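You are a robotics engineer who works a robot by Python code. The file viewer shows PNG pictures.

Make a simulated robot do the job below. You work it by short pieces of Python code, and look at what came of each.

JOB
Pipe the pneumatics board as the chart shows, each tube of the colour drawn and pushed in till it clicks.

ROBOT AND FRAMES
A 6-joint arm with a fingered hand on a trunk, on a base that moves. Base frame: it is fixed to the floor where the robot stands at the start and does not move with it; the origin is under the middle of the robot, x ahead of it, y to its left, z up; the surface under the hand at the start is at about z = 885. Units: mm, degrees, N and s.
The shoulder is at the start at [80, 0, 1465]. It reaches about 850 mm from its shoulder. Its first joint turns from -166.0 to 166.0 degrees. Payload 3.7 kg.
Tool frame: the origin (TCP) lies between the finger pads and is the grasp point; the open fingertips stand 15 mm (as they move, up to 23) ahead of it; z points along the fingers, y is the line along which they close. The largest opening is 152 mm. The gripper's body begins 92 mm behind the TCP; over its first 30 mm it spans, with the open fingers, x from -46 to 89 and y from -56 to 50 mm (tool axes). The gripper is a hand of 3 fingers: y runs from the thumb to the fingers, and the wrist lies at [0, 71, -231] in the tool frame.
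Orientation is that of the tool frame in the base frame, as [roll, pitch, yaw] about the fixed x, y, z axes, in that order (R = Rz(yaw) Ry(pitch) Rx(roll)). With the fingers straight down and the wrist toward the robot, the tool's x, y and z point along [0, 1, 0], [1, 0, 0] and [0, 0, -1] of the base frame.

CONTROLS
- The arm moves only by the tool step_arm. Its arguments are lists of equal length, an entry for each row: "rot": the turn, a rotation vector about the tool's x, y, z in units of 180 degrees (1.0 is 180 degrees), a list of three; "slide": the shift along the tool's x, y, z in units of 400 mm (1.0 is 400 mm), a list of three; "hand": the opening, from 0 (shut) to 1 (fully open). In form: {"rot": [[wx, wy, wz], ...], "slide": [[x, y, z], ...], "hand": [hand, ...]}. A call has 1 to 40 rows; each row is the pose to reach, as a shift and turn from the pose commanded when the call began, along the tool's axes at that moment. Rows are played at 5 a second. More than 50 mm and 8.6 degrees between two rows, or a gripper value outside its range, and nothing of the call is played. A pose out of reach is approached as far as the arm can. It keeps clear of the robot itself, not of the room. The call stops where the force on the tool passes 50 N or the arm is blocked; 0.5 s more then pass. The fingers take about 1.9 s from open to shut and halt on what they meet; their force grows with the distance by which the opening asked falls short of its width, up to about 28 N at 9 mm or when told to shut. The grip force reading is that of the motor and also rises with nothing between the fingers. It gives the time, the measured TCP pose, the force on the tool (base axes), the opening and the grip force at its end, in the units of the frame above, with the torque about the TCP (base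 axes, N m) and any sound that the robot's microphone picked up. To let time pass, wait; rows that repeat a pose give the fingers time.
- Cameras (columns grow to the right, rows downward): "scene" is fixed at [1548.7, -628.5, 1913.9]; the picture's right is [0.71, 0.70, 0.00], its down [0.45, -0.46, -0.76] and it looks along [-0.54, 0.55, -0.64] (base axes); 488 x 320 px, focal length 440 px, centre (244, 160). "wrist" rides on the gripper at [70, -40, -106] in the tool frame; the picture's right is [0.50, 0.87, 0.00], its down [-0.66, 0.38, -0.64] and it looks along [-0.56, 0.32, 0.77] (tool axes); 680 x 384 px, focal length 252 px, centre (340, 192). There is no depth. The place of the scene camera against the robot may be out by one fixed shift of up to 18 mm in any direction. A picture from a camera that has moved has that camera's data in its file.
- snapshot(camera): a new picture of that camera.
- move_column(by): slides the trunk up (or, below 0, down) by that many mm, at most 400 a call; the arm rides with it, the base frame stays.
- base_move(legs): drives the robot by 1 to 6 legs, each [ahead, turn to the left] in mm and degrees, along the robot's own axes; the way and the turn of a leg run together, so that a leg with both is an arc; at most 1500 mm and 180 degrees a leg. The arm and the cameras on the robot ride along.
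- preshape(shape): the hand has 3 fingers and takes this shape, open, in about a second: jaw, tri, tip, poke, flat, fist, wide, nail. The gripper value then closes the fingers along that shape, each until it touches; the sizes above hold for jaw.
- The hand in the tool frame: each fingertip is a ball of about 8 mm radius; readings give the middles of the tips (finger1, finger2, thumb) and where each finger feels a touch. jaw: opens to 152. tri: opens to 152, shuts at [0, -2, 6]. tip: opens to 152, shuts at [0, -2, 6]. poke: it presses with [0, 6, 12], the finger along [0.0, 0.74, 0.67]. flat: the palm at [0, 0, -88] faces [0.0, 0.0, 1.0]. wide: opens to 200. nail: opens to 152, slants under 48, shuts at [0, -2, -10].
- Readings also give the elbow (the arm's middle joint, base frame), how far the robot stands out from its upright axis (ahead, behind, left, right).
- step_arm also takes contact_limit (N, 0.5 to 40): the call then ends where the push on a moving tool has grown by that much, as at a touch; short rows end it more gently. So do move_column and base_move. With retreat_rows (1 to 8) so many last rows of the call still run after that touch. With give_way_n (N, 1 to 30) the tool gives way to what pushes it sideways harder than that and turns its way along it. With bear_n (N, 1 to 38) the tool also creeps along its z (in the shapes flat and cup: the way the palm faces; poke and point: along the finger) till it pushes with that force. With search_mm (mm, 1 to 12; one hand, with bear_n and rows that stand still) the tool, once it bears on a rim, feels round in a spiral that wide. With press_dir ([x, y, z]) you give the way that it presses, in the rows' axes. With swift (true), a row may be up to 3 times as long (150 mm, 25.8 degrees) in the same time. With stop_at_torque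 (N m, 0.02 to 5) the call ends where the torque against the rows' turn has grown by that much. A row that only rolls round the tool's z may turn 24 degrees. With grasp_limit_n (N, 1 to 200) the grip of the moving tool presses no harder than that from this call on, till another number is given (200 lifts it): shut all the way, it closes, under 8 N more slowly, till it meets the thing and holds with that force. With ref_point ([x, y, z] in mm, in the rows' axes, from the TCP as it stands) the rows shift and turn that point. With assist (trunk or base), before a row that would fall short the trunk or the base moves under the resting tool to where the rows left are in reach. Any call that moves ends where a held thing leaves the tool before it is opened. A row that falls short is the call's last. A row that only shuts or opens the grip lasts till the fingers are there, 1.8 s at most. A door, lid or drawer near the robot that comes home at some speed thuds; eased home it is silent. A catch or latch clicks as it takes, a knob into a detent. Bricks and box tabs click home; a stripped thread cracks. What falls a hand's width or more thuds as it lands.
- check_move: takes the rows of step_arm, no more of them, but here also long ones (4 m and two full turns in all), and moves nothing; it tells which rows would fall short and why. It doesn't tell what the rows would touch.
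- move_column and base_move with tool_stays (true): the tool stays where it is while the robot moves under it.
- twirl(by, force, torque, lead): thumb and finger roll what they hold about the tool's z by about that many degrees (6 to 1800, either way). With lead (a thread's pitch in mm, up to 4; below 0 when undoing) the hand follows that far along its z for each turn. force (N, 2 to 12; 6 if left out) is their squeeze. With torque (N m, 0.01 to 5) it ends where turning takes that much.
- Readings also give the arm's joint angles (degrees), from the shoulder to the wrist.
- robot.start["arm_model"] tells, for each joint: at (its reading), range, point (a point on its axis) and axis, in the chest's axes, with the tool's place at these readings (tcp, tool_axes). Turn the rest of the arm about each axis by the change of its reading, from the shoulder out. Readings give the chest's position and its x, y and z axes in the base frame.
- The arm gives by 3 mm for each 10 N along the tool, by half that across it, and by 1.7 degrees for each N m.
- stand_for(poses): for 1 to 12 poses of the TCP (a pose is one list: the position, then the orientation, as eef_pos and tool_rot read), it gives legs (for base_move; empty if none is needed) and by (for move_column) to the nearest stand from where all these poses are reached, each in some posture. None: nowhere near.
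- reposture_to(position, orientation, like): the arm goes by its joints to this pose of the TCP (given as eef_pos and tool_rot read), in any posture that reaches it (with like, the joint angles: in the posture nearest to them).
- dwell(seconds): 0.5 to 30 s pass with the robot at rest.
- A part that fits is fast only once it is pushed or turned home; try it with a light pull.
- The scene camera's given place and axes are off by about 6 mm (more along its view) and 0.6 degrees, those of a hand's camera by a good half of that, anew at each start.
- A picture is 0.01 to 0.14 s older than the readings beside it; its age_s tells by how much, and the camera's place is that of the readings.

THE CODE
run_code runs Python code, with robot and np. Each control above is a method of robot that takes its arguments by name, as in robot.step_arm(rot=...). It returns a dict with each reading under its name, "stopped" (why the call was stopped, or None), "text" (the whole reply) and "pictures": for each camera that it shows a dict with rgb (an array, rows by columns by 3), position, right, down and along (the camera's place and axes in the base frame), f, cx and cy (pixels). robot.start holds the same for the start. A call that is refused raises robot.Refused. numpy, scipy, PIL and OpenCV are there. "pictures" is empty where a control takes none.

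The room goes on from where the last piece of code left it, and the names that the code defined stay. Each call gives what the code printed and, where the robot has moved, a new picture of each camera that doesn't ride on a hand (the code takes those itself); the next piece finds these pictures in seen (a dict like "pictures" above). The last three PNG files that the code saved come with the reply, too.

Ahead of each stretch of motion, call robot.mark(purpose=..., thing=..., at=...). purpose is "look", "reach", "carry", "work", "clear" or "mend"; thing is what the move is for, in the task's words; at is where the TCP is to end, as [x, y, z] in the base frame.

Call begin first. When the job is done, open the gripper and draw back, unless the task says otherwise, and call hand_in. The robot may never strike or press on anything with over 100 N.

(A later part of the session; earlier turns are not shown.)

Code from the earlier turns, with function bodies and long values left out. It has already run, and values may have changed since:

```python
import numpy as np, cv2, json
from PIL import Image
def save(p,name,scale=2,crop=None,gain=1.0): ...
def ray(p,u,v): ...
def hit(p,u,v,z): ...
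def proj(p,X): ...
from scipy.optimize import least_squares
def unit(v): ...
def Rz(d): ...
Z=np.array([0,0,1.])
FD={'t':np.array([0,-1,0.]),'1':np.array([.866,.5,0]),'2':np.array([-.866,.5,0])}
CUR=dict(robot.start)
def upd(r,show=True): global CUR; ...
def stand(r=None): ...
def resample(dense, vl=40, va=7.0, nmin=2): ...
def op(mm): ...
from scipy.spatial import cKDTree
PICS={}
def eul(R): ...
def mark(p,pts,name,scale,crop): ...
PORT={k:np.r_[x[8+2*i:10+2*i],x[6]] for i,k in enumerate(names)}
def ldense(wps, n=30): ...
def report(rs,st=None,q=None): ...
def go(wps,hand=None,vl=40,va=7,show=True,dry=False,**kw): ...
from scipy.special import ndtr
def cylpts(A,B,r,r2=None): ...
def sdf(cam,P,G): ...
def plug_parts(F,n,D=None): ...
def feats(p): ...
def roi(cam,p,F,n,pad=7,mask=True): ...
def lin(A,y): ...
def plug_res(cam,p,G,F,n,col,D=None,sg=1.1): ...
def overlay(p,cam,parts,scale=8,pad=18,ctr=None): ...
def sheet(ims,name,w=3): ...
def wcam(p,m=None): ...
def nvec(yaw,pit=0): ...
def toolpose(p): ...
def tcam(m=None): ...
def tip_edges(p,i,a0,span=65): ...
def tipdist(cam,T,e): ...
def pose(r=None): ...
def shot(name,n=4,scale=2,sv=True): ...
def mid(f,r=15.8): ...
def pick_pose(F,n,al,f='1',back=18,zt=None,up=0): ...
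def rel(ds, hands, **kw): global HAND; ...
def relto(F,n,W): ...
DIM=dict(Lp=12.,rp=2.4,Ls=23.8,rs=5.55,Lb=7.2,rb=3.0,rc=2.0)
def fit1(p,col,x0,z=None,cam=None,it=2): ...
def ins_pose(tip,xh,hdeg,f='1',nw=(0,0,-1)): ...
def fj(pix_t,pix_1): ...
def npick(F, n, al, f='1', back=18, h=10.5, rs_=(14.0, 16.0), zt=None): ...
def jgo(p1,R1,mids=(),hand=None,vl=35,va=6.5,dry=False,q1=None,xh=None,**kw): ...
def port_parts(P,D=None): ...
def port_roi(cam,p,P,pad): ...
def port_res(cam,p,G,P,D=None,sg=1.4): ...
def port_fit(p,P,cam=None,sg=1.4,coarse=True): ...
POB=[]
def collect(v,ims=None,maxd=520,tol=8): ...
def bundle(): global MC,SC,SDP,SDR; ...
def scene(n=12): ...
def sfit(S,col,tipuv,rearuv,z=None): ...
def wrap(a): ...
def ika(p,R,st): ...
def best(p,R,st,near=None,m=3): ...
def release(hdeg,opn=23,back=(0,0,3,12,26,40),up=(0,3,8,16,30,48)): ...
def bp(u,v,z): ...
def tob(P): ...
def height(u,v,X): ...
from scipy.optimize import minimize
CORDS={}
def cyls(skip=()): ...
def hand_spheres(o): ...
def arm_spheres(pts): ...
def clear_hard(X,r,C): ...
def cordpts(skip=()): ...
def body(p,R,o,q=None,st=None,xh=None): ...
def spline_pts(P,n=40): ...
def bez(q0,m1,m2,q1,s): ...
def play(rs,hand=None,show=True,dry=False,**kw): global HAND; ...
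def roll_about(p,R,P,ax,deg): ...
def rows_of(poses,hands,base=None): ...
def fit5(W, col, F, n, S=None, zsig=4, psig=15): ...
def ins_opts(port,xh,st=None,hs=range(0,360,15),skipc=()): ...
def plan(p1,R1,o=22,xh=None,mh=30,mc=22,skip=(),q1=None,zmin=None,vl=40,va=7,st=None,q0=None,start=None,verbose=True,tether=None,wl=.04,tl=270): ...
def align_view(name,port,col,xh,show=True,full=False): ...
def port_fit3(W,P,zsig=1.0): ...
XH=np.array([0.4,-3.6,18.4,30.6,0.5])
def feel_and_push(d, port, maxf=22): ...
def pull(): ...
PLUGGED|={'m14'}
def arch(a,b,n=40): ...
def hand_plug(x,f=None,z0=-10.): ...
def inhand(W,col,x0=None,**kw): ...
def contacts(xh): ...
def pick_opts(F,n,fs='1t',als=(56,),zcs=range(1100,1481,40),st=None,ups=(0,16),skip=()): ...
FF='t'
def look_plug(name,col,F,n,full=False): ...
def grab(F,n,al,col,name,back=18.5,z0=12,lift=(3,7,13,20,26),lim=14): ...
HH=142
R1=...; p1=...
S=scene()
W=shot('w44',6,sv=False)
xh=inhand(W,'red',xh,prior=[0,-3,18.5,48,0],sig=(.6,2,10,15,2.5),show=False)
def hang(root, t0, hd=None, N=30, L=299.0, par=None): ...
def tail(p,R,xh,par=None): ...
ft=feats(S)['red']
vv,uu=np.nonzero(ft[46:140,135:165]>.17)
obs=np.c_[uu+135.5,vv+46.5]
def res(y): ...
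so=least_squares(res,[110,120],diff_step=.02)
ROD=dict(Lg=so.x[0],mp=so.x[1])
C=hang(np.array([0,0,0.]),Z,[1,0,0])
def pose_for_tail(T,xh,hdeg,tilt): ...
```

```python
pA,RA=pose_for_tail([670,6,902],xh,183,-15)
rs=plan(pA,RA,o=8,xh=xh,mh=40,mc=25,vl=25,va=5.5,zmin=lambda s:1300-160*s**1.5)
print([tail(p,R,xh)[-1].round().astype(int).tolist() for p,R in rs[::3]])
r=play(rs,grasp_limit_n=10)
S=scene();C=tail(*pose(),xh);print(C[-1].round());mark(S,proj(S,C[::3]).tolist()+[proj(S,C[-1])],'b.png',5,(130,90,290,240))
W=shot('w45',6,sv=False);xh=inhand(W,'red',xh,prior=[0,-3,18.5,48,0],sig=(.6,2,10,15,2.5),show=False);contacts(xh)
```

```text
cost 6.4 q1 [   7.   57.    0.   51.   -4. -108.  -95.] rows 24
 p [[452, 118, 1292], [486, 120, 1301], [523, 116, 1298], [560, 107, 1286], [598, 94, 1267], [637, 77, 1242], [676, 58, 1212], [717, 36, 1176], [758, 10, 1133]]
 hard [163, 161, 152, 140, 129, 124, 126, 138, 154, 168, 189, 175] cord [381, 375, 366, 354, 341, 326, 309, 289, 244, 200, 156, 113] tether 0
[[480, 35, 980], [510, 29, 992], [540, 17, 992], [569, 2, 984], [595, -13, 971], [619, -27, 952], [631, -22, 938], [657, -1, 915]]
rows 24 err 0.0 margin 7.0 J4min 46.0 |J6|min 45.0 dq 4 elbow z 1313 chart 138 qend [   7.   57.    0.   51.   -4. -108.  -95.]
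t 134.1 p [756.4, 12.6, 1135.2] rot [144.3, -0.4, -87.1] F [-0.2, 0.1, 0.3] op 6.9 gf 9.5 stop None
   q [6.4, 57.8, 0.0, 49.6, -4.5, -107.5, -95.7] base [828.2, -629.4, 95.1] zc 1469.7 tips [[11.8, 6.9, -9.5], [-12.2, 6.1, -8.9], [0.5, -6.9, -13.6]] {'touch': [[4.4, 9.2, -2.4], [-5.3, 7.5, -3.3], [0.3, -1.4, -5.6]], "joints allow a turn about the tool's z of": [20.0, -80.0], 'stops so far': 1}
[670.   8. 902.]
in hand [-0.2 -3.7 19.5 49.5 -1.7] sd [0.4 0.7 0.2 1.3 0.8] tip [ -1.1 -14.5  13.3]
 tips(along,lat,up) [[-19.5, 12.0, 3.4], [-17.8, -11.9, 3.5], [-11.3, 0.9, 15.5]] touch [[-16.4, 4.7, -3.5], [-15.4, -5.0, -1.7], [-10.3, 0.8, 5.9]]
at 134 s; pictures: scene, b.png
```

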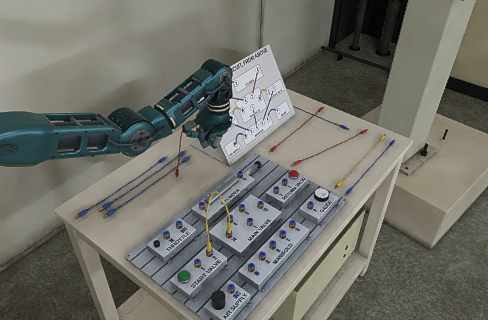

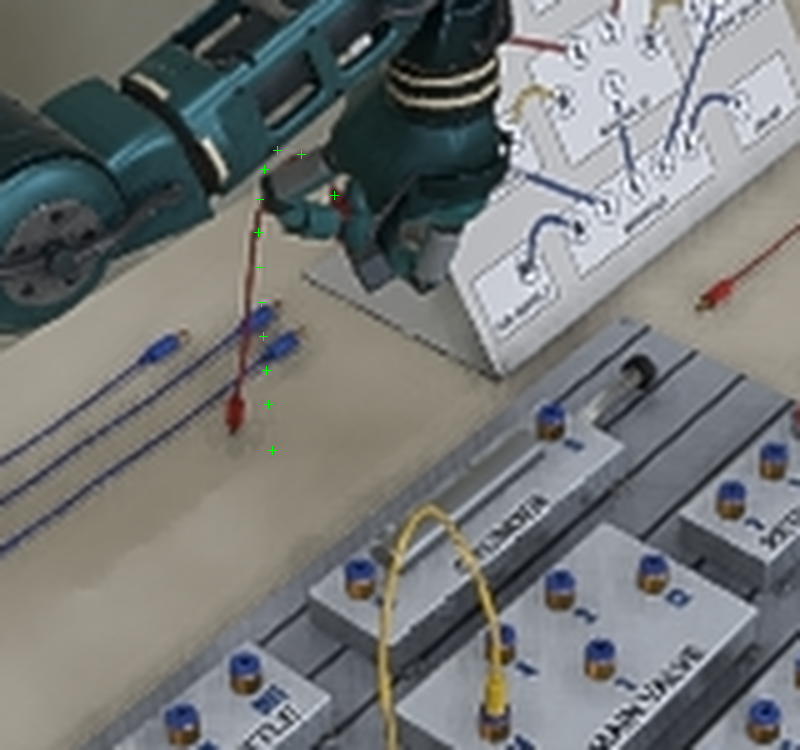

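```python
print(hit(S,176.6,177.6,886).round())
HH=155
p1,R1=ins_pose(PORT['thIN']+[0,0,22],xh,HH)
rs=plan(p1,R1,o=8,xh=xh,mh=30,mc=20,vl=24,va=5)
r=play(rs,grasp_limit_n=12)
def align_view(name,port,col,xh,refit=True,show=True,full=False,S=None):
    global XH
    W=shot(name,8,sv=False);cam=wcam(W)
    if refit: xh=inhand(W,col,xh,prior=[0,-3,xh[2],xh[3],0],sig=(.6,2,10,15,2.5),show=False)
    contacts(xh);XH=xh
    X,sd=port_fit3(W,PORT[port],1.0)
    Fh,nh=hand_plug(xh);Fw=W['tp']+W['tR']@Fh;nw=W['tR']@nh;tip=Fw+nw*DIM['Lp']
    print(' port',X.round(1),'map',PORT[port].round(1),'tip-port',(tip-X).round(1),'n',nw.round(3),'eef-cam',(np.array(CUR['eef_pos'])-W['tp']).round(1))
    if show:
        im=overlay(W,cam,list(port_parts(X))+list(plug_parts(Fw,nw)),pad=6)
        if full: im=np.hstack([im,cv2.resize(W['rgb'],(850,480),interpolation=cv2.INTER_CUBIC)])
        Image.fromarray(im).save('a.png')
    return W,xh,X,tip-X
W,xh,X,d=align_view('w46','thIN','red',xh,full=True)
```

```text
[627.   7. 886.]
cost 3.2 q1 [  30.    6.    0.  103.   10. -110.  -85.] rows 13
 p [[757, 12, 1134], [764, -8, 1107], [770, -27, 1085], [777, -48, 1067], [785, -70, 1051], [796, -96, 1036], [809, -124, 1021], [824, -157, 1004], [840, -195, 984]]
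 hard [176, 155, 137, 121, 106, 94, 85, 76, 59, 47, 36, 20] cord [115, 93, 74, 62, 56, 50, 35, 25, 20, 21, 31, 51] tether 0
rows 13 err 0.0 margin 5.0 J4min 52.0 |J6|min 108.0 dq 7 elbow z 1135 chart 201 qend [  30.    6.    0.  103.   10. -110.  -85.]
t 137.3 p [838.9, -195.1, 984.6] rot [130.6, -1.6, -116.3] F [0.5, 0.5, 0.6] op 6.3 gf 12.2 stop None
   q [29.5, 6.4, 0.0, 102.9, 10.2, -110.3, -84.6] base [828.2, -629.4, 95.1] zc 1469.7 tips [[11.8, 6.9, -9.5], [-12.2, 6.1, -8.9], [-0.2, -5.1, -13.7]] {'touch': [[5.1, 8.2, -2.8], [-4.9, 8.3, -4.4], [0.1, -0.4, -6.9]], "joints allow a turn about the tool's z of": [10.0, -80.0], 'stops so far': 1}
in hand [-1.3 -4.6 20.6 46.8 -3.8] sd [0.5 0.7 0.2 1.2 0.8] tip [ -3.5 -13.6  15.6]
 tips(along,lat,up) [[-21.0, 13.1, 4.3], [-18.5, -10.8, 4.4], [-14.4, 1.5, 15.5]] touch [[-17.0, 6.7, -1.5], [-17.5, -3.4, -0.4], [-13.2, 1.9, 7.4]]
 port [ 838.  -192.1  941.4] map [ 840.1 -194.6  942.2] tip-port [-0.3  0.6 21.8] n [-0.026  0.054 -0.998] eef-cam [-0.2  0.3  0.9]
at 137 s; pictures: scene, a.png
```

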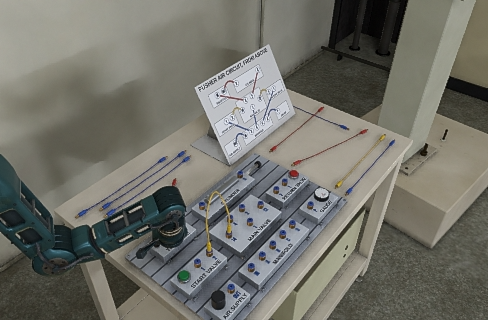

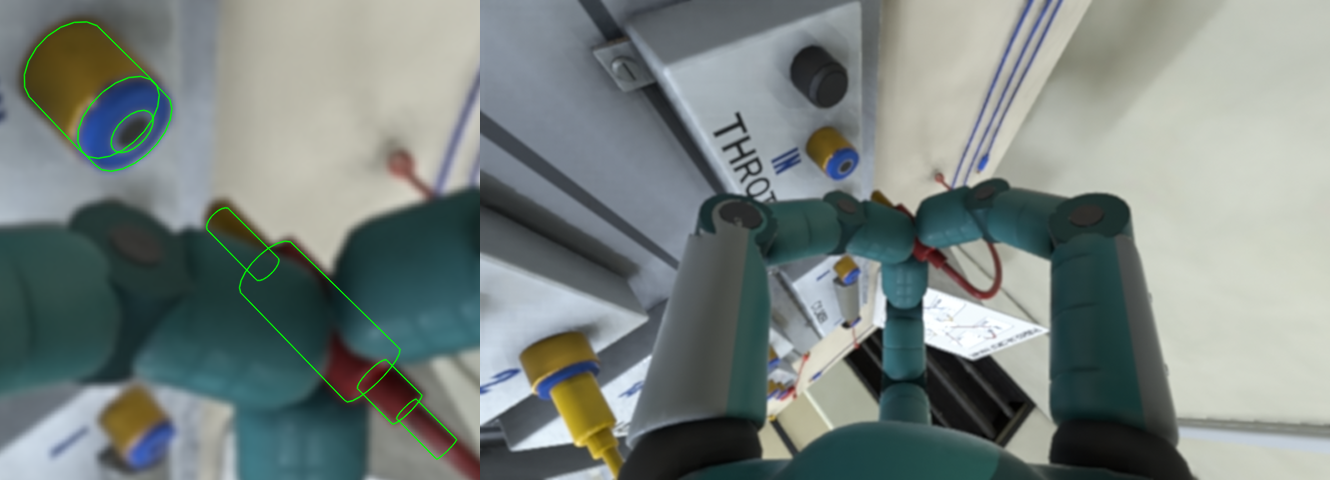

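```python
def feats2(p):
    if 'f2' not in p:
        im=p['f32'];R,G,B=im[...,0],im[...,1],im[...,2];p['f2']=dict(red=(R-G)/100,blue=(B-(R+G)/2)/100,yel=(G-B)/100)
    return p['f2']
def plug_res(cam,p,G,F,n,col,D=None,sg=1.1):
    pin,sl,bo,co=[ndtr(-sdf(cam,P,G+.5)/sg) for P in plug_parts(F,n,D)]
    sm=np.maximum(bo,co);body=np.maximum(sl,sm)
    if (cam['position']-F)@n<0: pin=pin*(1-body)
    else: body=body*(1-pin)
    a,b=proj(cam,F),proj(cam,F-n*24);u=unit(b-a);t=(G+.5-a)@np.array([-u[1],u[0]])/10;s=(G+.5-a)@u/30
    A=np.c_[np.ones(len(G)),s,body,body*t,body*s,pin,pin*t];f=feats2(p)
    M=A.T@A+np.diag([1e-6,1e-3,1e-6,.6,.6,1e-3,.25]);o=[]
    for k in ('yel','red' if col!='blue' else 'blue'):
        y=f[k][G[:,1],G[:,0]];o.append(A@np.linalg.solve(M,A.T@y)-y)
    return np.concatenate(o)*1.4
def port_res(cam,p,G,P,D=None,sg=1.4):
    co,br,ho=[ndtr(-sdf(cam,Q,G+.5)/sg) for Q in port_parts(P,D)]
    br=br*(1-co);co=co*(1-ho);d=(G+.5-proj(cam,P))/15;A=np.c_[np.ones(len(G)),co,br,ho,co*d[:,0],co*d[:,1],br*d[:,0],br*d[:,1]]
    y=feats2(p)['blue'][G[:,1],G[:,0]];return A@np.linalg.solve(A.T@A+np.diag([1e-6]*4+[.5]*4),A.T@y)-y
def inhand(W,col,x0=None,show=True,prior=None,sig=None,port=None,quiet=False):
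    f=FF;cam=tcam();T=np.array(W['r']['fingertips']);e=np.cross(Z,FD[f]);side=[i for i in range(3) if i!={'1':0,'2':1,'t':2}[f]]
    TC=[np.array(t) for t in W['r'].get('touch',[]) if t is not None and np.linalg.norm(np.array(t)-[0,0,-5])<16]
    pr=np.array(prior if prior is not None else x0,float);pr[0]=T[side].mean(0)@e*.6;pr[1]=-3;pr[4]=0;sig=np.array([.4,2,10,15,1.5])
    x=pr.copy() if x0 is None else np.array(x0,float)
    def rs_(x,G,sg):
        Fh,nh=hand_plug(x);o=[plug_res(cam,W,G,Fh,nh,col,sg=sg)/.25,(x-pr)/sig]
        if TC: o.append([(np.linalg.norm(np.cross(t-Fh,nh))-5.7)/.8 for t in TC])
        return np.concatenate(o)
    for sg,pad in ((3,11),(1.55,6),(1.55,6)):
        G=roi(cam,W,*hand_plug(x),pad)
        if port is not None: G=G[sdf(wcam(W),np.vstack(port_parts(port)[:2]),G+.5)>2.5]
        so=least_squares(rs_,x,x_scale=[1,1,1,3,3],args=(G,sg));x=so.x
    Fh,nh=hand_plug(x)
    if not quiet: print('in hand',x.round(1),'tip',(Fh+nh*DIM['Lp']).round(1))
    if show: sheet([overlay(W,cam,plug_parts(Fh,nh))],'a.png')
    return x
keep=FF;ims=[]
for v,f,col,x0,port in [('w27','1','yel',[0,-1,19,41,0],'st2'),('w28','1','yel',[0,-1,19,41,0],'st2'),('w38','1','yel',[0,-3.6,18.4,30.6,0],'m14'),('w39','1','yel',[0,-3.6,18.4,30.6,0],'m14'),('w45','t','red',[0,-4,19.5,50,0],None),('w46','t','red',[0,-4,19.5,50,0],'thIN')]:
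    FF=f;Wv=PICS[v];x=inhand(Wv,col,x0,show=False,port=None if port is None else PORT[port]);XH=x;Fh,nh=hand_plug(x);parts=list(plug_parts(Wv['tp']+Wv['tR']@Fh,Wv['tR']@nh))
    if port:
        X3,sd=port_fit3(Wv,PORT[port],1.);print('   ',v,X3.round(1),'tip-port',(Wv['tp']+Wv['tR']@(Fh+12*nh)-X3).round(1));parts+=list(port_parts(X3))
    if v in('w28','w39','w46'): ims.append(overlay(Wv,wcam(Wv),parts,pad=4))
FF=keep;sheet(ims,'a.png')
```

```text
in hand [ 0.  -1.4 18.5 42.1 -5. ] tip [12.   3.9 13.5]
    w27 [ 971.3 -148.7  943.1] tip-port [-5.2  6.7 34.5]
in hand [ 0.2 -0.9 19.1 40.8  0.6] tip [10.7  6.8 14.1]
    w28 [ 973.1 -148.8  943.9] tip-port [-1.7 -1.3  5.1]
in hand [ 0.5 -3.8 18.2 32.3 -0.6] tip [ 5.1  3.1 17.6]
    w38 [961.  -65.2 941.5] tip-port [ 4.5 -0.1 25. ]
in hand [ 0.3 -4.1 18.6 29.5  2.9] tip [ 2.9  3.9 18.6]
    w39 [961.3 -67.8 942.2] tip-port [0.2 2.9 4.4]
in hand [ 0.1 -3.3 19.7 48.1 -1.7] tip [ -0.9 -14.4  13.7]
in hand [-0.1 -3.2 19.2 49.1 -1.5] tip [ -0.9 -14.5  12.8]
    w46 [ 838.5 -193.2  942.3] tip-port [ 0.4 -1.8 22. ]
at 137 s; pictures: a.png
```

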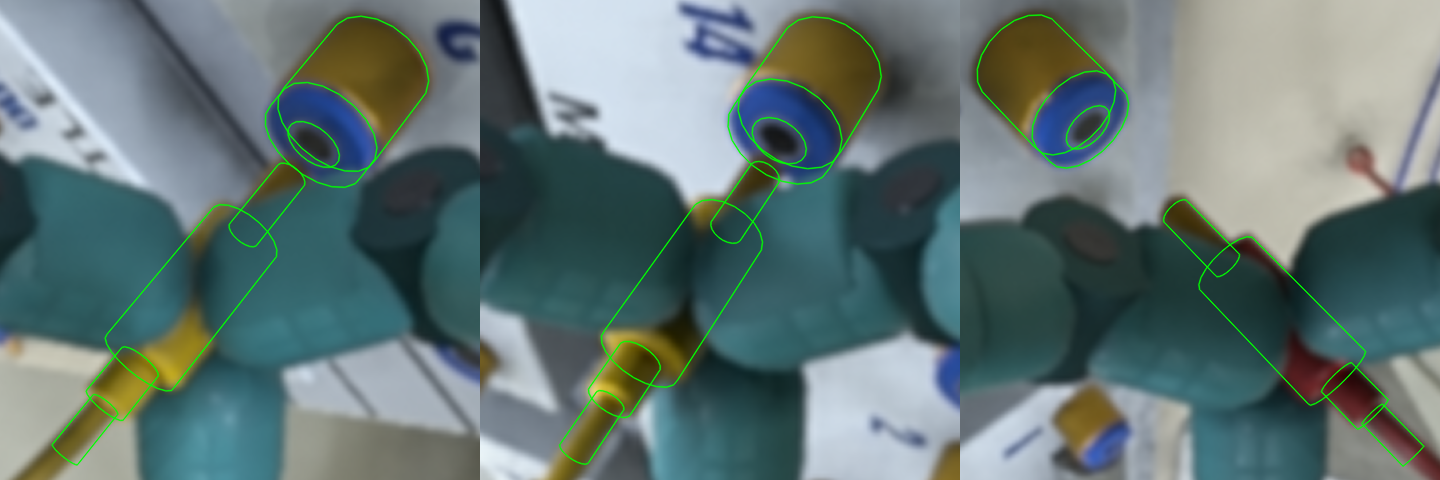

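```python
_ih=inhand
def inhand(W,col,x0=None,show=True,prior=None,sig=None,port=None,quiet=False):
    f=FF;cam=tcam();T=np.array(W['r']['fingertips']);e=np.cross(Z,FD[f]);side=[i for i in range(3) if i!={'1':0,'2':1,'t':2}[f]]
    TC=[np.array(t) for t in W['r'].get('touch',[]) if t is not None and np.linalg.norm(np.array(t)-[0,0,-5])<16]
    pr=np.array(prior if prior is not None else x0,float);pr[0]=.1+T[side].mean(0)@e*.5;pr[1]=-3;pr[4]=0;sig=np.array([.25,2,10,15,.6])
    x=pr.copy() if x0 is None else np.array(x0,float)
    def rs_(x,G,sg):
        Fh,nh=hand_plug(x);o=[plug_res(cam,W,G,Fh,nh,col,sg=sg)/.25,(x-pr)/sig]
        if TC: o.append([(np.linalg.norm(np.cross(t-Fh,nh))-5.7)/.8 for t in TC])
        return np.concatenate(o)
    for sg,pad in ((3,11),(1.55,6),(1.55,6)):
        G=roi(cam,W,*hand_plug(x),pad)
        if port is not None: G=G[sdf(wcam(W),np.vstack(port_parts(port)[:2]),G+.5)>2.5]
        so=least_squares(rs_,x,x_scale=[1,1,1,3,3],args=(G,sg));x=so.x
    Fh,nh=hand_plug(x)
    if not quiet: print('in hand',x.round(1),'tip',(Fh+nh*DIM['Lp']).round(1))
    if show: sheet([overlay(W,cam,plug_parts(Fh,nh))],'a.png')
    return x
def port_map_fit(W,port,xh):
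    cam=wcam(W);P=PORT[port];dl=(np.array(W['r']['eef_pos'])-W['tp'])*.45
    X,fr,rr=port_fit(W,P,cam,sg=1.55);G,_=port_roi(cam,W,X,3)
    Fh,nh=hand_plug(xh);G=G[np.min([sdf(tcam(),Q,G+.5) for Q in plug_parts(Fh,nh)],0)>3.5]
    X=least_squares(lambda y:np.r_[port_res(cam,W,G,y,sg=1.55)/.35,(y[2]-P[2])/1.5],X).x
    uv=proj(cam,X);o,dr=ray(cam,*uv);w=1/np.array([1.3,1.3,.65])**2;s=((P-dl-o)*w)@dr/((dr*w)@dr)
    return o+s*dr,uv,rr
def align_view(name,port,col,xh,refit=True,show=True,full=False):
    W=shot(name,8,sv=False);cam=wcam(W)
    if refit: xh=inhand(W,col,xh,show=False,port=PORT[port])
    contacts(xh);X,uv,rr=port_map_fit(W,port,xh);POB.append((port,name,uv,150))
    Fh,nh=hand_plug(xh);Fw=W['tp']+W['tR']@Fh;nw=W['tR']@nh;tip=Fw+nw*DIM['Lp']
    print(' port',X.round(1),round(rr,2),'map',PORT[port].round(1),'tip-port',(tip-X).round(1),'n',nw.round(3),'eef-cam',(np.array(CUR['eef_pos'])-W['tp']).round(1))
    if show:
        im=overlay(W,cam,list(port_parts(X))+list(plug_parts(Fw,nw)),pad=6)
        if full: im=np.hstack([im,cv2.resize(W['rgb'],(850,480),interpolation=cv2.INTER_CUBIC)])
        Image.fromarray(im).save('a.png')
    return W,xh,X,tip-X
for v in ('w32','w38','w46'): collect(v,maxd=330)
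import io,contextlib
with contextlib.redirect_stdout(io.StringIO()) as o_: bundle()
print(o_.getvalue()[:700])
xh=inhand(PICS['w46'],'red',[0,-3.3,19.5,49,0],show=False,port=PORT['thIN']);X,_,_=port_map_fit(PICS['w46'],'thIN',xh)
r=go([ins_pose(X+[0,0,6],xh,HH)],vl=12,va=4)
W,xh,X,d=align_view('w47','thIN','red',xh)
```

```text
MC [-0.57  0.79 -1.52] [ 0.22  0.26 -0.37] scene [ 8.4 -2.7  0.3] [ 0.28 -0.82 -0.05] z [942.6 889.3] rms 0.45
{'thIN': [839.3, -194.2], 'thOUT': [834.0, -144.5], 'cyA': [824.4, -46.9], 'cyB': [806.1, 136.4], 'm4': [922.4, -23.9], 'm2': [916.6, 32.7], 'm12': [947.0, 83.0], 'm1': [972.2, 10.2], 'm14': [961.2, -66.2], 'st1': [974.3, -195.0], 'st2': [970.2, -148.9], 're2': [938.8, 165.7], 're1': [934.1, 212.2], 'gP': [1056.6, 190.4], 'mIN': [1085.6, -103.8], 'mA': [1081.0, -54.8], 'mB': [1076.1, -6.0], 'mC': [1071.0, 42.7], 'mD': [1066.2, 91.0], 'aOUT': [1093.7, -185.9]}
{'w0': [-0.0, 0.2, -0.2], 'w1': [0.1, -0.4, 0.7], 'w16': [0.1, 0.1, 0.2], 'w17': [0.1, -0.0, 0.4], 'w2': [-0.1, 0.1, -0.7], '
in hand [-0.1 -3.2 19.3 49.4 -0.6] tip [ -0.4 -14.7  12.8]
rows 3 err 0.0 margin 7.0 J4min 100.0 |J6|min 106.0 dq 2 elbow z 1134 chart 376 qend [  29.    6.    0.  100.   10. -106.  -86.]
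t 138.4 p [838.8, -192.7, 970.7] rot [130.6, -0.4, -115.8] F [-0.3, -0.3, -0.3] op 5.8 gf 12.1 stop None
   q [29.3, 5.7, 0.0, 100.3, 9.8, -105.9, -85.8] base [828.2, -629.4, 95.1] zc 1469.7 tips [[11.8, 6.9, -9.5], [-12.2, 6.1, -8.9], [-0.1, -6.0, -14.0]] {'touch': [[4.8, 9.0, -2.6], [-5.0, 7.6, -2.7], [0.2, -0.2, -7.3]], "joints allow a turn about the tool's z of": [10.0, -80.0], 'stops so far': 1}
in hand [-0.1 -3.1 19.3 48.6 -0.8] tip [ -0.6 -14.4  13. ]
 tips(along,lat,up) [[-19.0, 12.0, 2.8], [-17.7, -12.0, 2.8], [-12.1, 0.1, 14.7]] touch [[-15.9, 5.0, -3.8], [-14.8, -4.8, -2.8], [-12.1, 0.5, 5.8]]
 port [ 838.3 -193.5  942.7] 0.12 map [ 839.3 -194.2  942.6] tip-port [ 0.3 -0.5  6.7] n [-0.01   0.013 -1.   ] eef-cam [-0.1  1.9  2. ]
at 139 s; pictures: scene, a.png
```

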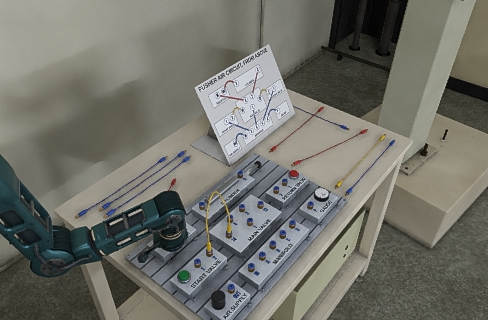

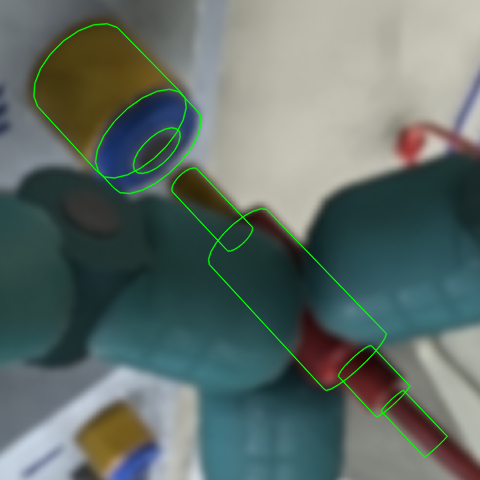

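```python
ok=feel_and_push(d,'thIN');print(ok)
if ok: pull()
```

```text
t 140.7 p [838.8, -192.1, 956.8] rot [130.6, -0.5, -115.7] F [-1.1, -0.9, -0.8] op 6.2 gf 20.1 stop stopped in row 8: the force on the tool changed by as much as was asked; the commanded pose now lies on the row's line, as far along as the tool got
   q [29.2, 5.5, 0.0, 98.0, 9.7, -103.5, -86.1] base [828.2, -629.4, 95.1] zc 1469.6 tips [[11.8, 6.9, -9.5], [-12.2, 6.1, -8.9], [0.2, -4.9, -14.6]] {'touch': [[5.3, 8.5, -2.5], [-5.2, 7.7, -2.9], [0.0, 0.8, -8.4]], "joints allow a turn about the tool's z of": [20.0, -80.0], 'stops so far': 1, 'stopped in row 8': "the force on the tool changed by as much as was asked; the commanded pose now lies on the row's line, as far along as the tool got"}
  depth 6.4
t 142.6 p [838.9, -194.2, 948.7] rot [130.4, -0.2, -115.6] F [0.4, -2.1, 12.8] op 5.9 gf 20.0 stop None
   q [29.4, 5.5, 0.0, 96.0, 9.9, -101.3, -86.7] base [828.2, -629.4, 95.1] zc 1471.1 tips [[11.8, 6.9, -9.5], [-12.2, 6.1, -8.9], [-0.4, -4.7, -15.2]] {'touch': [[4.5, 8.3, -3.0], [-5.6, 8.5, -2.7], [-0.9, 2.0, -8.2]], "joints allow a turn about the tool's z of": [20.0, -80.0], 'heard': 'snap', 'stops so far': 1}
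  depth 14.6 heard snap
True
t 143.7 p [839.2, -194.0, 951.8] rot [130.7, -0.6, -115.9] F [2.3, -1.9, -8.6] op 6.0 gf 20.4 stop None
   q [29.2, 5.3, 0.0, 97.0, 9.4, -102.5, -86.2] base [828.2, -629.4, 95.1] zc 1469.7 tips [[11.8, 6.9, -9.5], [-12.2, 6.1, -8.9], [0.1, -5.0, -14.1]] {'mean force': [1.93, -1.82, -8.57], 'touch': [[4.9, 7.8, -2.9], [-4.2, 7.6, -3.8], [-0.9, 1.0, -7.7]], "joints allow a turn about the tool's z of": [20.0, -80.0], 'stops so far': 1}
  pull [1.93, -1.82, -8.57]
at 144 s; pictures: scene
```

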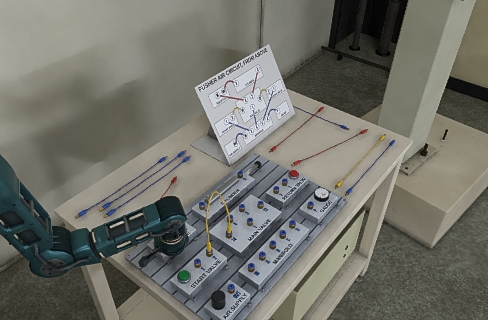

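```python
def pull():
    f=max(CUR['ft_force'][2],0);u=f*.33+3.4 if not CUR['stopped'] else 3.4+f*.25
    r=rel([[0,0,z] for z in (u*.5,u,u,u)],[0]*4);print('  pull',r['mean force']);return r
r=release(HH,back=(0,0,5,16,30,40),up=(3,6,11,18,28,38))
PLUGGED|={'thIN'}
W=shot('w48',6);S=scene();save(S,'b.png',8,(130,150,230,250))
```

```text
t 145.5 p [875.2, -208.9, 989.6] rot [130.6, -0.4, -115.9] F [0.2, -0.4, 1.3] op 22.4 gf 0.1 stop None
   q [36.2, 6.7, 0.0, 103.7, 10.1, -111.4, -91.7] base [828.2, -629.4, 95.1] zc 1469.9 tips [[16.9, 10.6, -10.6], [-16.9, 10.1, -10.2], [0.5, -19.4, -10.2]] {"joints allow a turn about the tool's z of": [0.0, -80.0], 'stops so far': 1}
at 145 s; pictures: scene, w48.png, b.png
```

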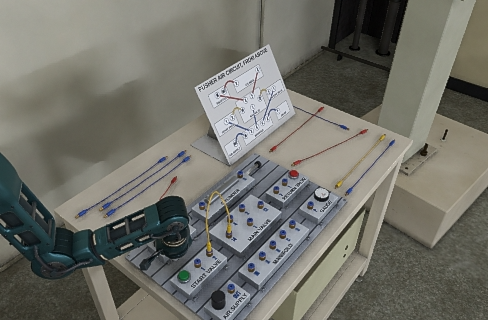

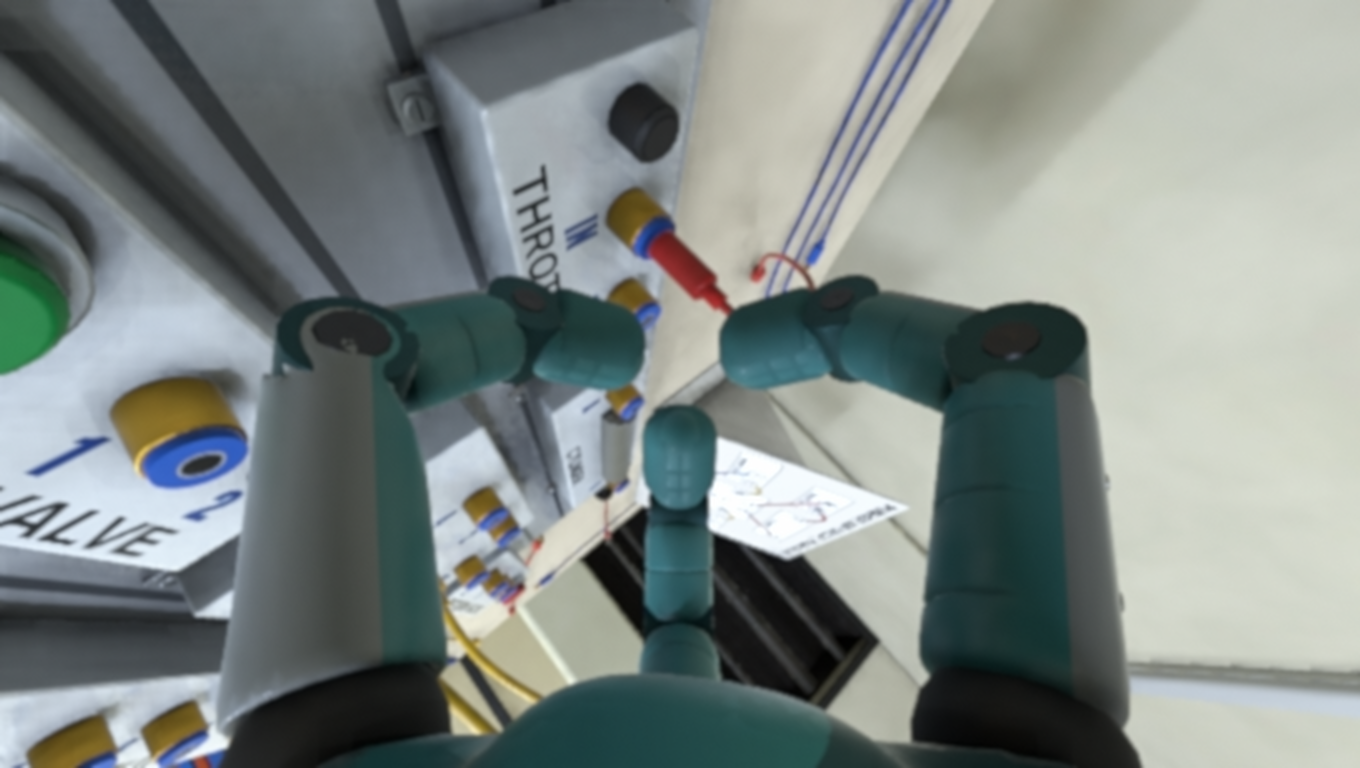

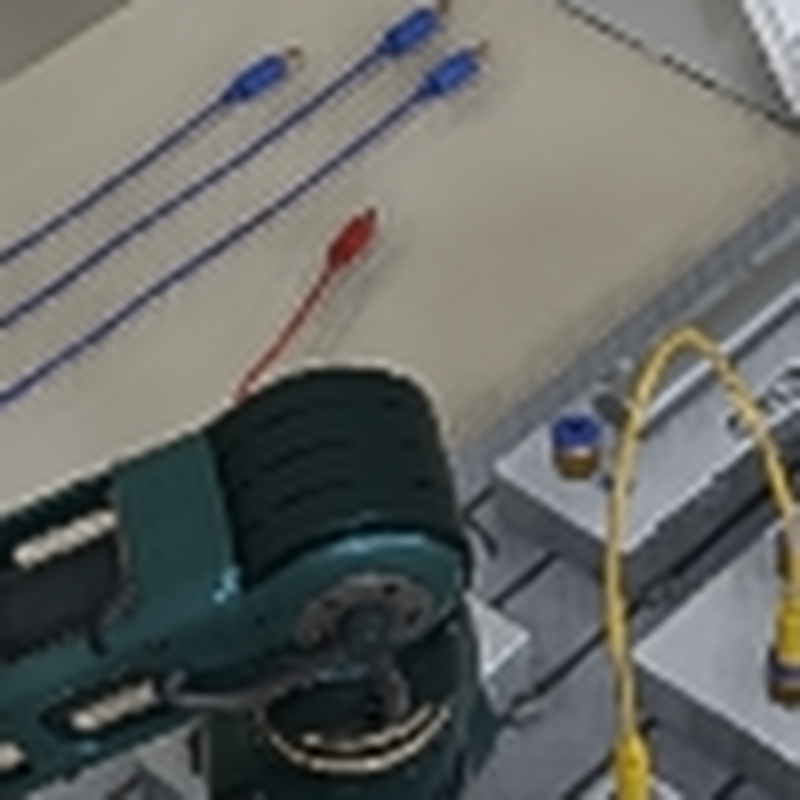

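```python
x=sfit(S,'red',(176.6,176.3),(171.5,183.3));print(x)
x5=fit5(W,'red',np.r_[x[:2],889.3],nvec(x[2]),S,zsig=.7);print(x5)
F=np.r_[x5[:2],889.3];n=nvec(x5[3])
def tailcord(port,F,n):
    A=PORT[port]+[0,0,31];B=F-n*31;t=np.linspace(0,1,40)[:,None]
    def cv(H): return A*(1-t)**3+3*(A+Z*H)*t*(1-t)**2+3*(B-n*110)*t*t*(1-t)+B*t**3
    Hs=np.linspace(20,260,60);L=[np.linalg.norm(np.diff(cv(H),axis=0),axis=1).sum() for H in Hs];return cv(np.interp(299,L,Hs))
CORDS['R1']=tailcord('thIN',F,n);print(CORDS['R1'][:,2].max())
sheet([overlay(S,S,plug_parts(x5[:3],nvec(*x5[3:])),pad=3),overlay(W,wcam(W),plug_parts(x5[:3],nvec(*x5[3:])),pad=3)],'a.png')
pick_opts(F,n,zcs=range(1180,1481,40))
FF='1'
for zc in (1300,1380,1470):
    print(zc);ins_opts('m4',np.array([0,-3,19,42,0.]),st=stand()[:3]+(zc,),hs=range(-10,50,10),skipc=('R1',))
```

```text
[628.56021962   1.06347015 114.60324154]
[629.3809716    1.87612424 889.09835529 117.01823922  -9.41953903]
993.3516280186783
1 56 1300 [-5, 37, 0, 72, 37, -106, 44] fing -1.0 body 56.0 arm 81.0 cord 12.0
1 56 1340 [-5, 36, 0, 65, 36, -99, 40] fing -1.0 body 56.0 arm 97.0 cord 12.0
1 56 1380 [-5, 36, 0, 56, 35, -92, 34] fing -1.0 body 56.0 arm 114.0 cord 12.0
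1 56 1420 [-5, 38, 0, 44, 36, -84, 28] fing -1.0 body 56.0 arm 136.0 cord 12.0
t 56 1260 [-10, 19, 0, 99, 16, -46, 165] fing -1.0 body 56.0 arm 44.0 cord 12.0
t 56 1300 [-10, 17, 0, 93, 18, -38, 162] fing -1.0 body 56.0 arm 70.0 cord 12.0
t 56 1340 [-10, 16, 0, 86, 23, -30, 157] fing -1.0 body 56.0 arm 80.0 cord 12.0
t 56 1380 [-10, 16, 0, 77, 31, -22, 148] fing -1.0 body 56.0 arm 85.0 cord 12.0
t 56 1420 [-10, 17, 0, 66, 49, -15, 129] fing -1.0 body 56.0 arm 91.0 cord 12.0
t 56 1460 [-10, 20, 0, 52, 95, -11, 82] fing -1.0 body 56.0 arm 98.0 cord 12.0
1300
40 [-5, 31, 0, 82, -73, -103, -71] hard 7.0 13 open 9.0 other 10.0 cord 5.0
1380
30 [-5, 37, 0, 54, -69, -106, -46] hard 7.0 12 open 7.0 other 13.0 cord 14.0
40 [-5, 29, 0, 67, -70, -98, -56] hard 7.0 13 open 9.0 other 10.0 cord 5.0
1470
40 [-5, 35, 0, 37, -68, -89, -33] hard 7.0 13 open 9.0 other 10.0 cord 5.0
at 145 s; pictures: a.png
```

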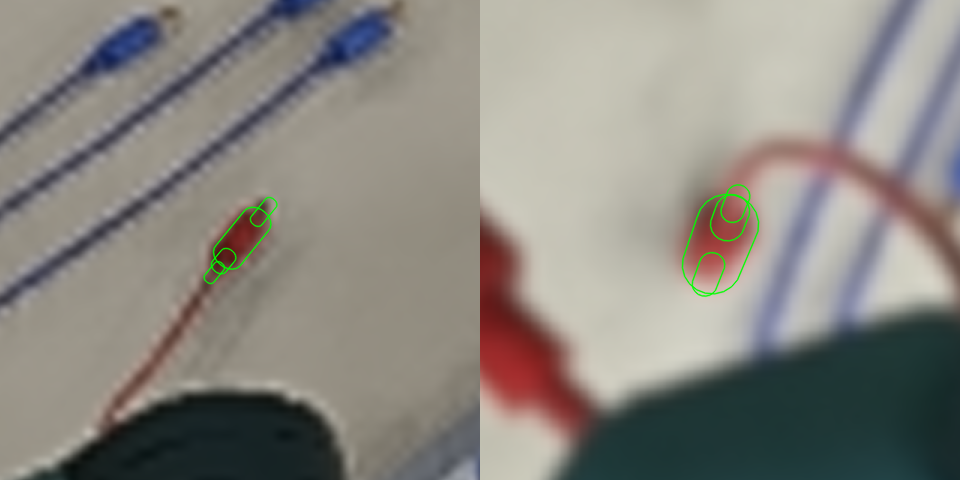

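```python
FF='t'
ins_opts('m4',np.array([0,-3,19,44,0.]),st=stand()[:3]+(1330,),hs=range(-40,40,10),skipc=('R1',))
def approach(F,n,al,ZC,up=20,thing='tube',dry=False,near=None,back=19,**kw):
    pg,Rg=npick(F,n,al,FF,rs_=(14,14),back=back);dz=stand()[3]-ZC
    q1=best(pg+[0,0,up],Rg,stand()[:3]+(ZC,),near)
    rs=plan(pg+[0,0,up+dz],Rg,q1=q1,**kw);report(rs)
    if dry: return rs,pg
    return run_approach(rs,pg,up,thing)
def run_approach(rs,pg,up=20,thing='tube'):
    robot.mark(purpose='reach',thing=thing,at=pg.tolist())
    r=play(rs,op(22));assert not r['stopped']
    dz=float(pose()[0][2]-pg[2]-up)
    if abs(dz)>8: upd(robot.move_column(by=-dz))
rs,pg=approach(F,n,54,1330,dry=True,near=[-10,16,0,86,23,-30,157],mh=40,mc=35,va=7.3)
```

```text
-30 [6, 63, 0, 25, -3, -90, 120] hard 5.0 4 open 6.0 other 5.0 cord 49.0
-20 [5, 55, 0, 43, -4, -99, 110] hard 5.0 4 open 6.0 other 5.0 cord 43.0
cost 9.9 q1 [-10.  16.   0.  92.  21. -33. 159.] rows 33
 p [[876, -210, 990], [862, -164, 1021], [846, -116, 1048], [826, -75, 1067], [802, -47, 1070], [769, -34, 1057], [725, -33, 1037], [673, -29, 1027], [633, -5, 1050]]
 hard [30, 41, 43, 43, 61, 93, 109, 98, 99, 122, 128, 152] cord [41, 34, 34, 35, 42, 63, 84, 90, 73, 82, 111, 152] tether 0
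rows 33 err 0.0 margin 4.0 J4min 92.0 |J6|min 33.0 dq 9 elbow z 1131 chart 146 qend [-10.  16.   0.  92.  21. -33. 159.]
at 145 s; pictures: none, as the robot has not moved
```

```python
run_approach(rs,pg,20,'free end of the red tube')
def look5(name,col,F,n,S=None,full=False,zsig=.7):
    W=shot(name,8,sv=False);x5=fit5(W,col,F,n,S,zsig=zsig);print(' plug',x5.round(1))
    F=x5[:3].copy();relto(F,nvec(x5[3]),W);im=overlay(W,wcam(W),plug_parts(F,nvec(*x5[3:])))
    if full: im=np.hstack([im,cv2.resize(W['rgb'],(850,480),interpolation=cv2.INTER_CUBIC)])
    Image.fromarray(im).save('a.png');return W,x5
W,x5=look5('w49','red',F,nvec(*x5[3:]),S,True)
```

```text
rows 33 err 0.0 margin 4.0 J4min 92.0 |J6|min 33.0 dq 9 elbow z 1131 chart 146 qend [-10.  16.   0.  92.  21. -33. 159.]
t 152.7 p [630.7, -6.6, 1050.8] rot [-143.9, 0.2, 27.3] F [-1.1, 0.1, 0.7] op 22.5 gf 0.0 stop None
   q [-10.1, 15.5, 0.0, 91.9, 22.0, -33.5, 158.6] base [828.2, -629.4, 95.1] zc 1469.9 tips [[16.9, 10.6, -10.6], [-16.9, 10.1, -10.2], [0.5, -19.4, -10.2]] {"joints allow a turn about the tool's z of": [0.0, -340.0], 'stops so far': 1}
t 154.9 p [630.8, -6.9, 913.3] rot [-143.9, 0.2, 27.3] F [0.4, -0.3, 0.0] op 22.5 gf 0.1 stop None
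   q [-10.1, 15.6, 0.0, 92.0, 21.8, -33.7, 158.7] base [828.2, -629.4, 95.1] zc 1330.3 tips [[16.9, 10.6, -10.6], [-16.9, 10.1, -10.2], [0.5, -19.4, -10.2]] {'stops so far': 1}
 plug [630.   -2.6 889.8 121.9 -13.6]
tips (along,left,up) [[-19.6, -13.8, 24.3], [-16.3, 19.8, 24.4], [6.0, 0.6, 41.8]]
at 155 s; pictures: scene, a.png
```

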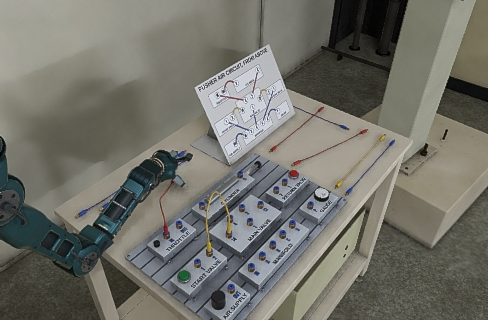

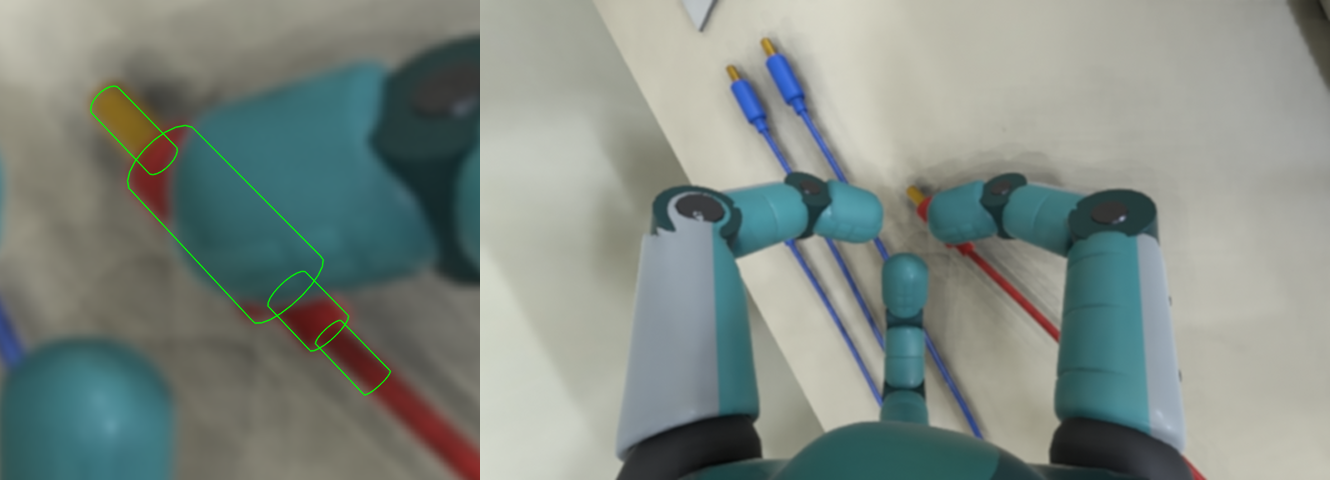

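```python
F=np.r_[x5[:2],889.3];n=nvec(x5[3])
def grab(F,n,al,col,name,back=18.5,z0=12,lift=(3,7,13,20,26),lim=7,rel_al=None,press=3.8):
    p1,R1=npick(F,n,al,FF,rs_=(14,14),back=back,h=10.5)
    zs=[z for z in (12,7,4,2,0,-2,-4,-6) if z<=z0]
    r=play([(p1+[0,0,z],R1) for z in zs],contact_limit=5,show=False)
    W=shot(name+'a',2,sv=False);relto(F,n,W);print(' ',r['stopped'] and r['stopped'][:18],r['ft_force'])
    assert r['stopped'],'no touch'
    r=rel([[0,0,-press/2],[0,0,-press],[0,0,-press],[0,0,-press]],[op(22),0,0,0],grasp_limit_n=6)
    W=shot(name+'b',2,sv=False);relto(F,n,W)
    robot.mark(purpose='carry',thing=col+' tube end',at=(p1+[0,0,lift[-1]]).tolist())
    r=rel([[0,0,z] for z in lift],[0]*len(lift),grasp_limit_n=lim)
    W=shot(name+'c',8,sv=False);xh=inhand(W,col,[0,-3,18.5,rel_al or al-8,0]);contacts(xh)
    return xh
xh=grab(F,n,54,'red','g3',back=18,rel_al=40,press=3)
```

```text
rows 8 err 0.0 margin 25.0 J4min 86.0 |J6|min 32.0 dq 1 elbow z 1011 chart 157 qend [ -8.  15.   0.  86.  37. -32. 143.]
tips (along,left,up) [[-18.9, -19.4, 5.9], [-19.4, 14.3, 5.9], [4.5, -3.1, 23.1]]
touch [None, [-30.5, 33.4, -5.4], None]
  stopped in row 7:  [0.1, 0.9, 0.3]
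t 158.2 p [632.8, -7.5, 893.0] rot [-144.1, 0.0, 31.9] F [-0.2, -0.2, 5.1] op 9.3 gf 5.5 stop None
   q [-7.6, 15.5, 0.0, 87.7, 35.8, -33.4, 144.0] base [828.2, -629.4, 95.1] zc 1331.4 tips [[12.9, 7.5, -10.4], [-13.1, 8.1, -10.5], [-0.6, -9.3, -11.0]] {'mean force': [0.0, -0.32, 3.98], 'touch': [[5.7, 9.2, -3.2], [-5.9, 9.2, -2.8], None], "joints allow a turn about the tool's z of": [10.0, -340.0], 'stops so far': 1}
tips (along,left,up) [[-18.5, -14.4, 6.2], [-19.1, 11.6, 6.0], [-5.2, -0.9, 16.6]]
touch [[-15.6, -7.2, -0.6], [-15.4, 4.4, -0.9], None]
t 159.1 p [633.0, -7.8, 893.2] rot [-144.3, 0.0, 32.0] F [-0.4, -0.4, 1.5] op 8.5 gf 6.7 stop stopped in row 1: the held thing left the tool; the commanded pose is now the measured one
   q [-7.5, 15.5, 0.0, 88.0, 35.5, -33.8, 144.4] base [828.2, -629.4, 95.1] zc 1331.3 tips [[12.8, 6.7, -8.7], [-13.1, 8.1, -10.5], [-0.3, -8.0, -12.4]] {'touch': [[5.0, 10.2, -2.2], [-6.1, 8.6, -2.3], None], "joints allow a turn about the tool's z of": [10.0, -340.0], 'stops so far': 1, 'stopped in row 1': 'the held thing left the tool; the commanded pose is now the measured one'}
in hand [ 0.2 -5.6 19.1 51.6 -0.7] tip [ -0.2 -13.9  13.6]
 tips(along,lat,up) [[-18.2, 12.6, 4.7], [-20.1, -13.3, 5.3], [-8.8, -0.4, 16.8]] touch [[-16.8, 4.8, -2.5], [-15.5, -6.3, -1.5], None]
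at 160 s; pictures: scene, a.png
```

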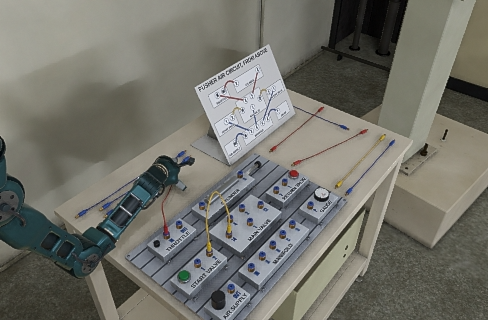

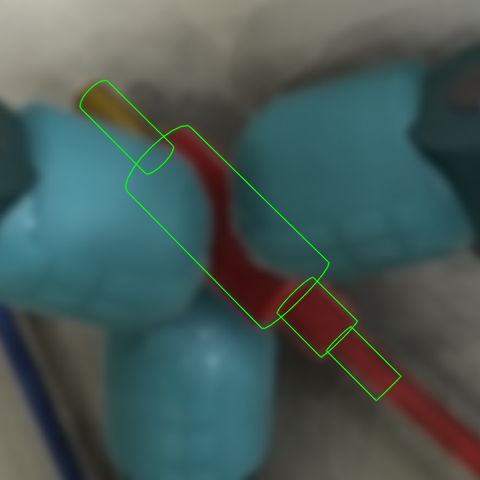

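```python
r=rel([[0,0,z] for z in (4,9,16,24,32)],[0]*5,grasp_limit_n=9)
W=shot('g3d',8,sv=False);xh=inhand(W,'red',xh);contacts(xh)
for zc in (1330,1400,1460):
    print(zc);ins_opts('m4',xh,st=stand()[:3]+(zc,),hs=range(-30,40,10),skipc=('R1',))
```

```text
t 163.3 p [634.5, -8.3, 926.5] rot [-144.3, 0.0, 32.0] F [-0.8, 0.5, 0.5] op 7.4 gf 9.5 stop None
   q [-7.5, 16.4, 0.0, 93.6, 30.8, -39.2, 150.2] base [828.2, -629.4, 95.1] zc 1331.9 tips [[12.8, 6.7, -8.7], [-13.1, 8.1, -10.5], [0.2, -5.7, -13.2]] {'touch': [[6.0, 8.8, -2.0], [-6.5, 8.8, -2.3], None], "joints allow a turn about the tool's z of": [10.0, -150.0], 'stops so far': 1}
in hand [-0.1 -6.  19.  52.5 -1. ] tip [ -0.7 -14.   13.6]
 tips(along,lat,up) [[-18.2, 12.9, 5.1], [-20.0, -13.0, 5.7], [-10.9, 0.5, 16.2]] touch [[-15.7, 6.2, -1.5], [-15.7, -6.3, -1.3], None]
1330
-20 [2, 61, 0, 27, -12, -91, 114] hard -4.0 5 open -2.0 other -4.0 cord 49.0
-10 [1, 51, 0, 48, -13, -100, 103] hard -4.0 5 open -3.0 other -4.0 cord 43.0
1400
0 [1, 45, 0, 45, -13, -90, 95] hard -5.0 6 open -6.0 other -5.0 cord 38.0
10 [1, 38, 0, 58, -12, -94, 84] hard -4.0 5 open -2.0 other -4.0 cord 32.0
20 [1, 33, 0, 68, -12, -96, 73] hard -4.0 5 open -2.0 other -4.0 cord 27.0
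30 [2, 28, 0, 76, -11, -97, 62] hard -4.0 5 open -2.0 other -4.0 cord 21.0
1460
10 [1, 41, 0, 39, -13, -78, 88] hard -4.0 5 open -2.0 other -4.0 cord 32.0
20 [1, 34, 0, 53, -12, -83, 76] hard -4.0 5 open -2.0 other -4.0 cord 27.0
30 [2, 28, 0, 63, -11, -85, 64] hard -4.0 5 open -2.0 other -4.0 cord 21.0
at 164 s; pictures: scene, a.png
```

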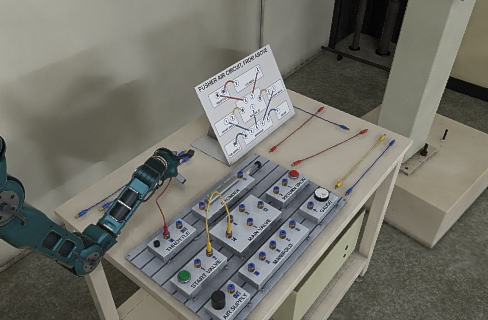

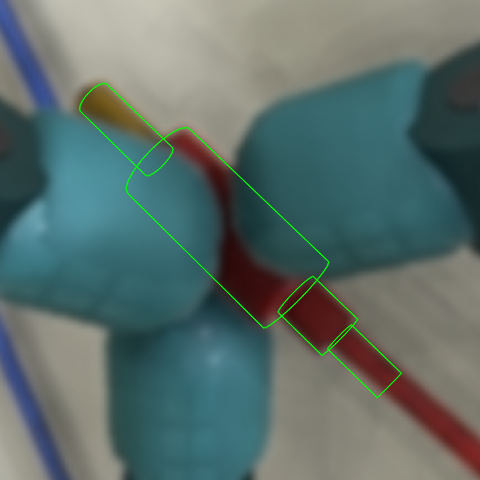

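```python
p0,R0=pose();Fh,nh=hand_plug(xh);Fw=p0+R0@Fh;F=np.r_[Fw[:2],889.3];n=unit((R0@nh)*[1,1,0])
p1,R1=npick(F,n,59,FF,rs_=(14,14),back=19.5,h=10.5)
robot.mark(purpose='mend',thing='free end of the red tube',at=p1.tolist())
rs=resample(ldense([pose(),(p1+[0,0,5],R1)]),12,3)
ok=report(rs);r=upd(robot.step_arm(**rows_of(rs+[rs[-1]],[0]*len(rs)+[op(23)])));HAND=op(23)
W,x5=look5('w50','red',F,nvec(np.degrees(np.arctan2(n[1],n[0])),-6))
```

```text
rows 5 err 0.0 margin 22.0 J4min 87.0 |J6|min 39.0 dq 2 elbow z 1015 chart 153 qend [ -8.  18.   0.  87.  31. -40. 149.]
t 168.0 p [634.0, -8.0, 893.6] rot [-148.8, 0.2, 33.1] F [-0.5, -0.2, -0.6] op 22.6 gf 0.1 stop None
   q [-7.6, 18.1, 0.0, 87.7, 31.1, -40.2, 148.5] base [828.2, -629.4, 95.1] zc 1331.9 tips [[17.5, 10.7, -9.9], [-17.7, 10.1, -10.5], [-0.6, -20.2, -10.4]] {"joints allow a turn about the tool's z of": [10.0, -330.0], 'stops so far': 1}
 plug [633.9  -2.6 890.3 127.5  -8.2]
tips (along,left,up) [[-20.8, -15.2, 5.4], [-17.9, 19.8, 6.5], [6.7, 0.7, 21.9]]
at 168 s; pictures: scene, a.png
```

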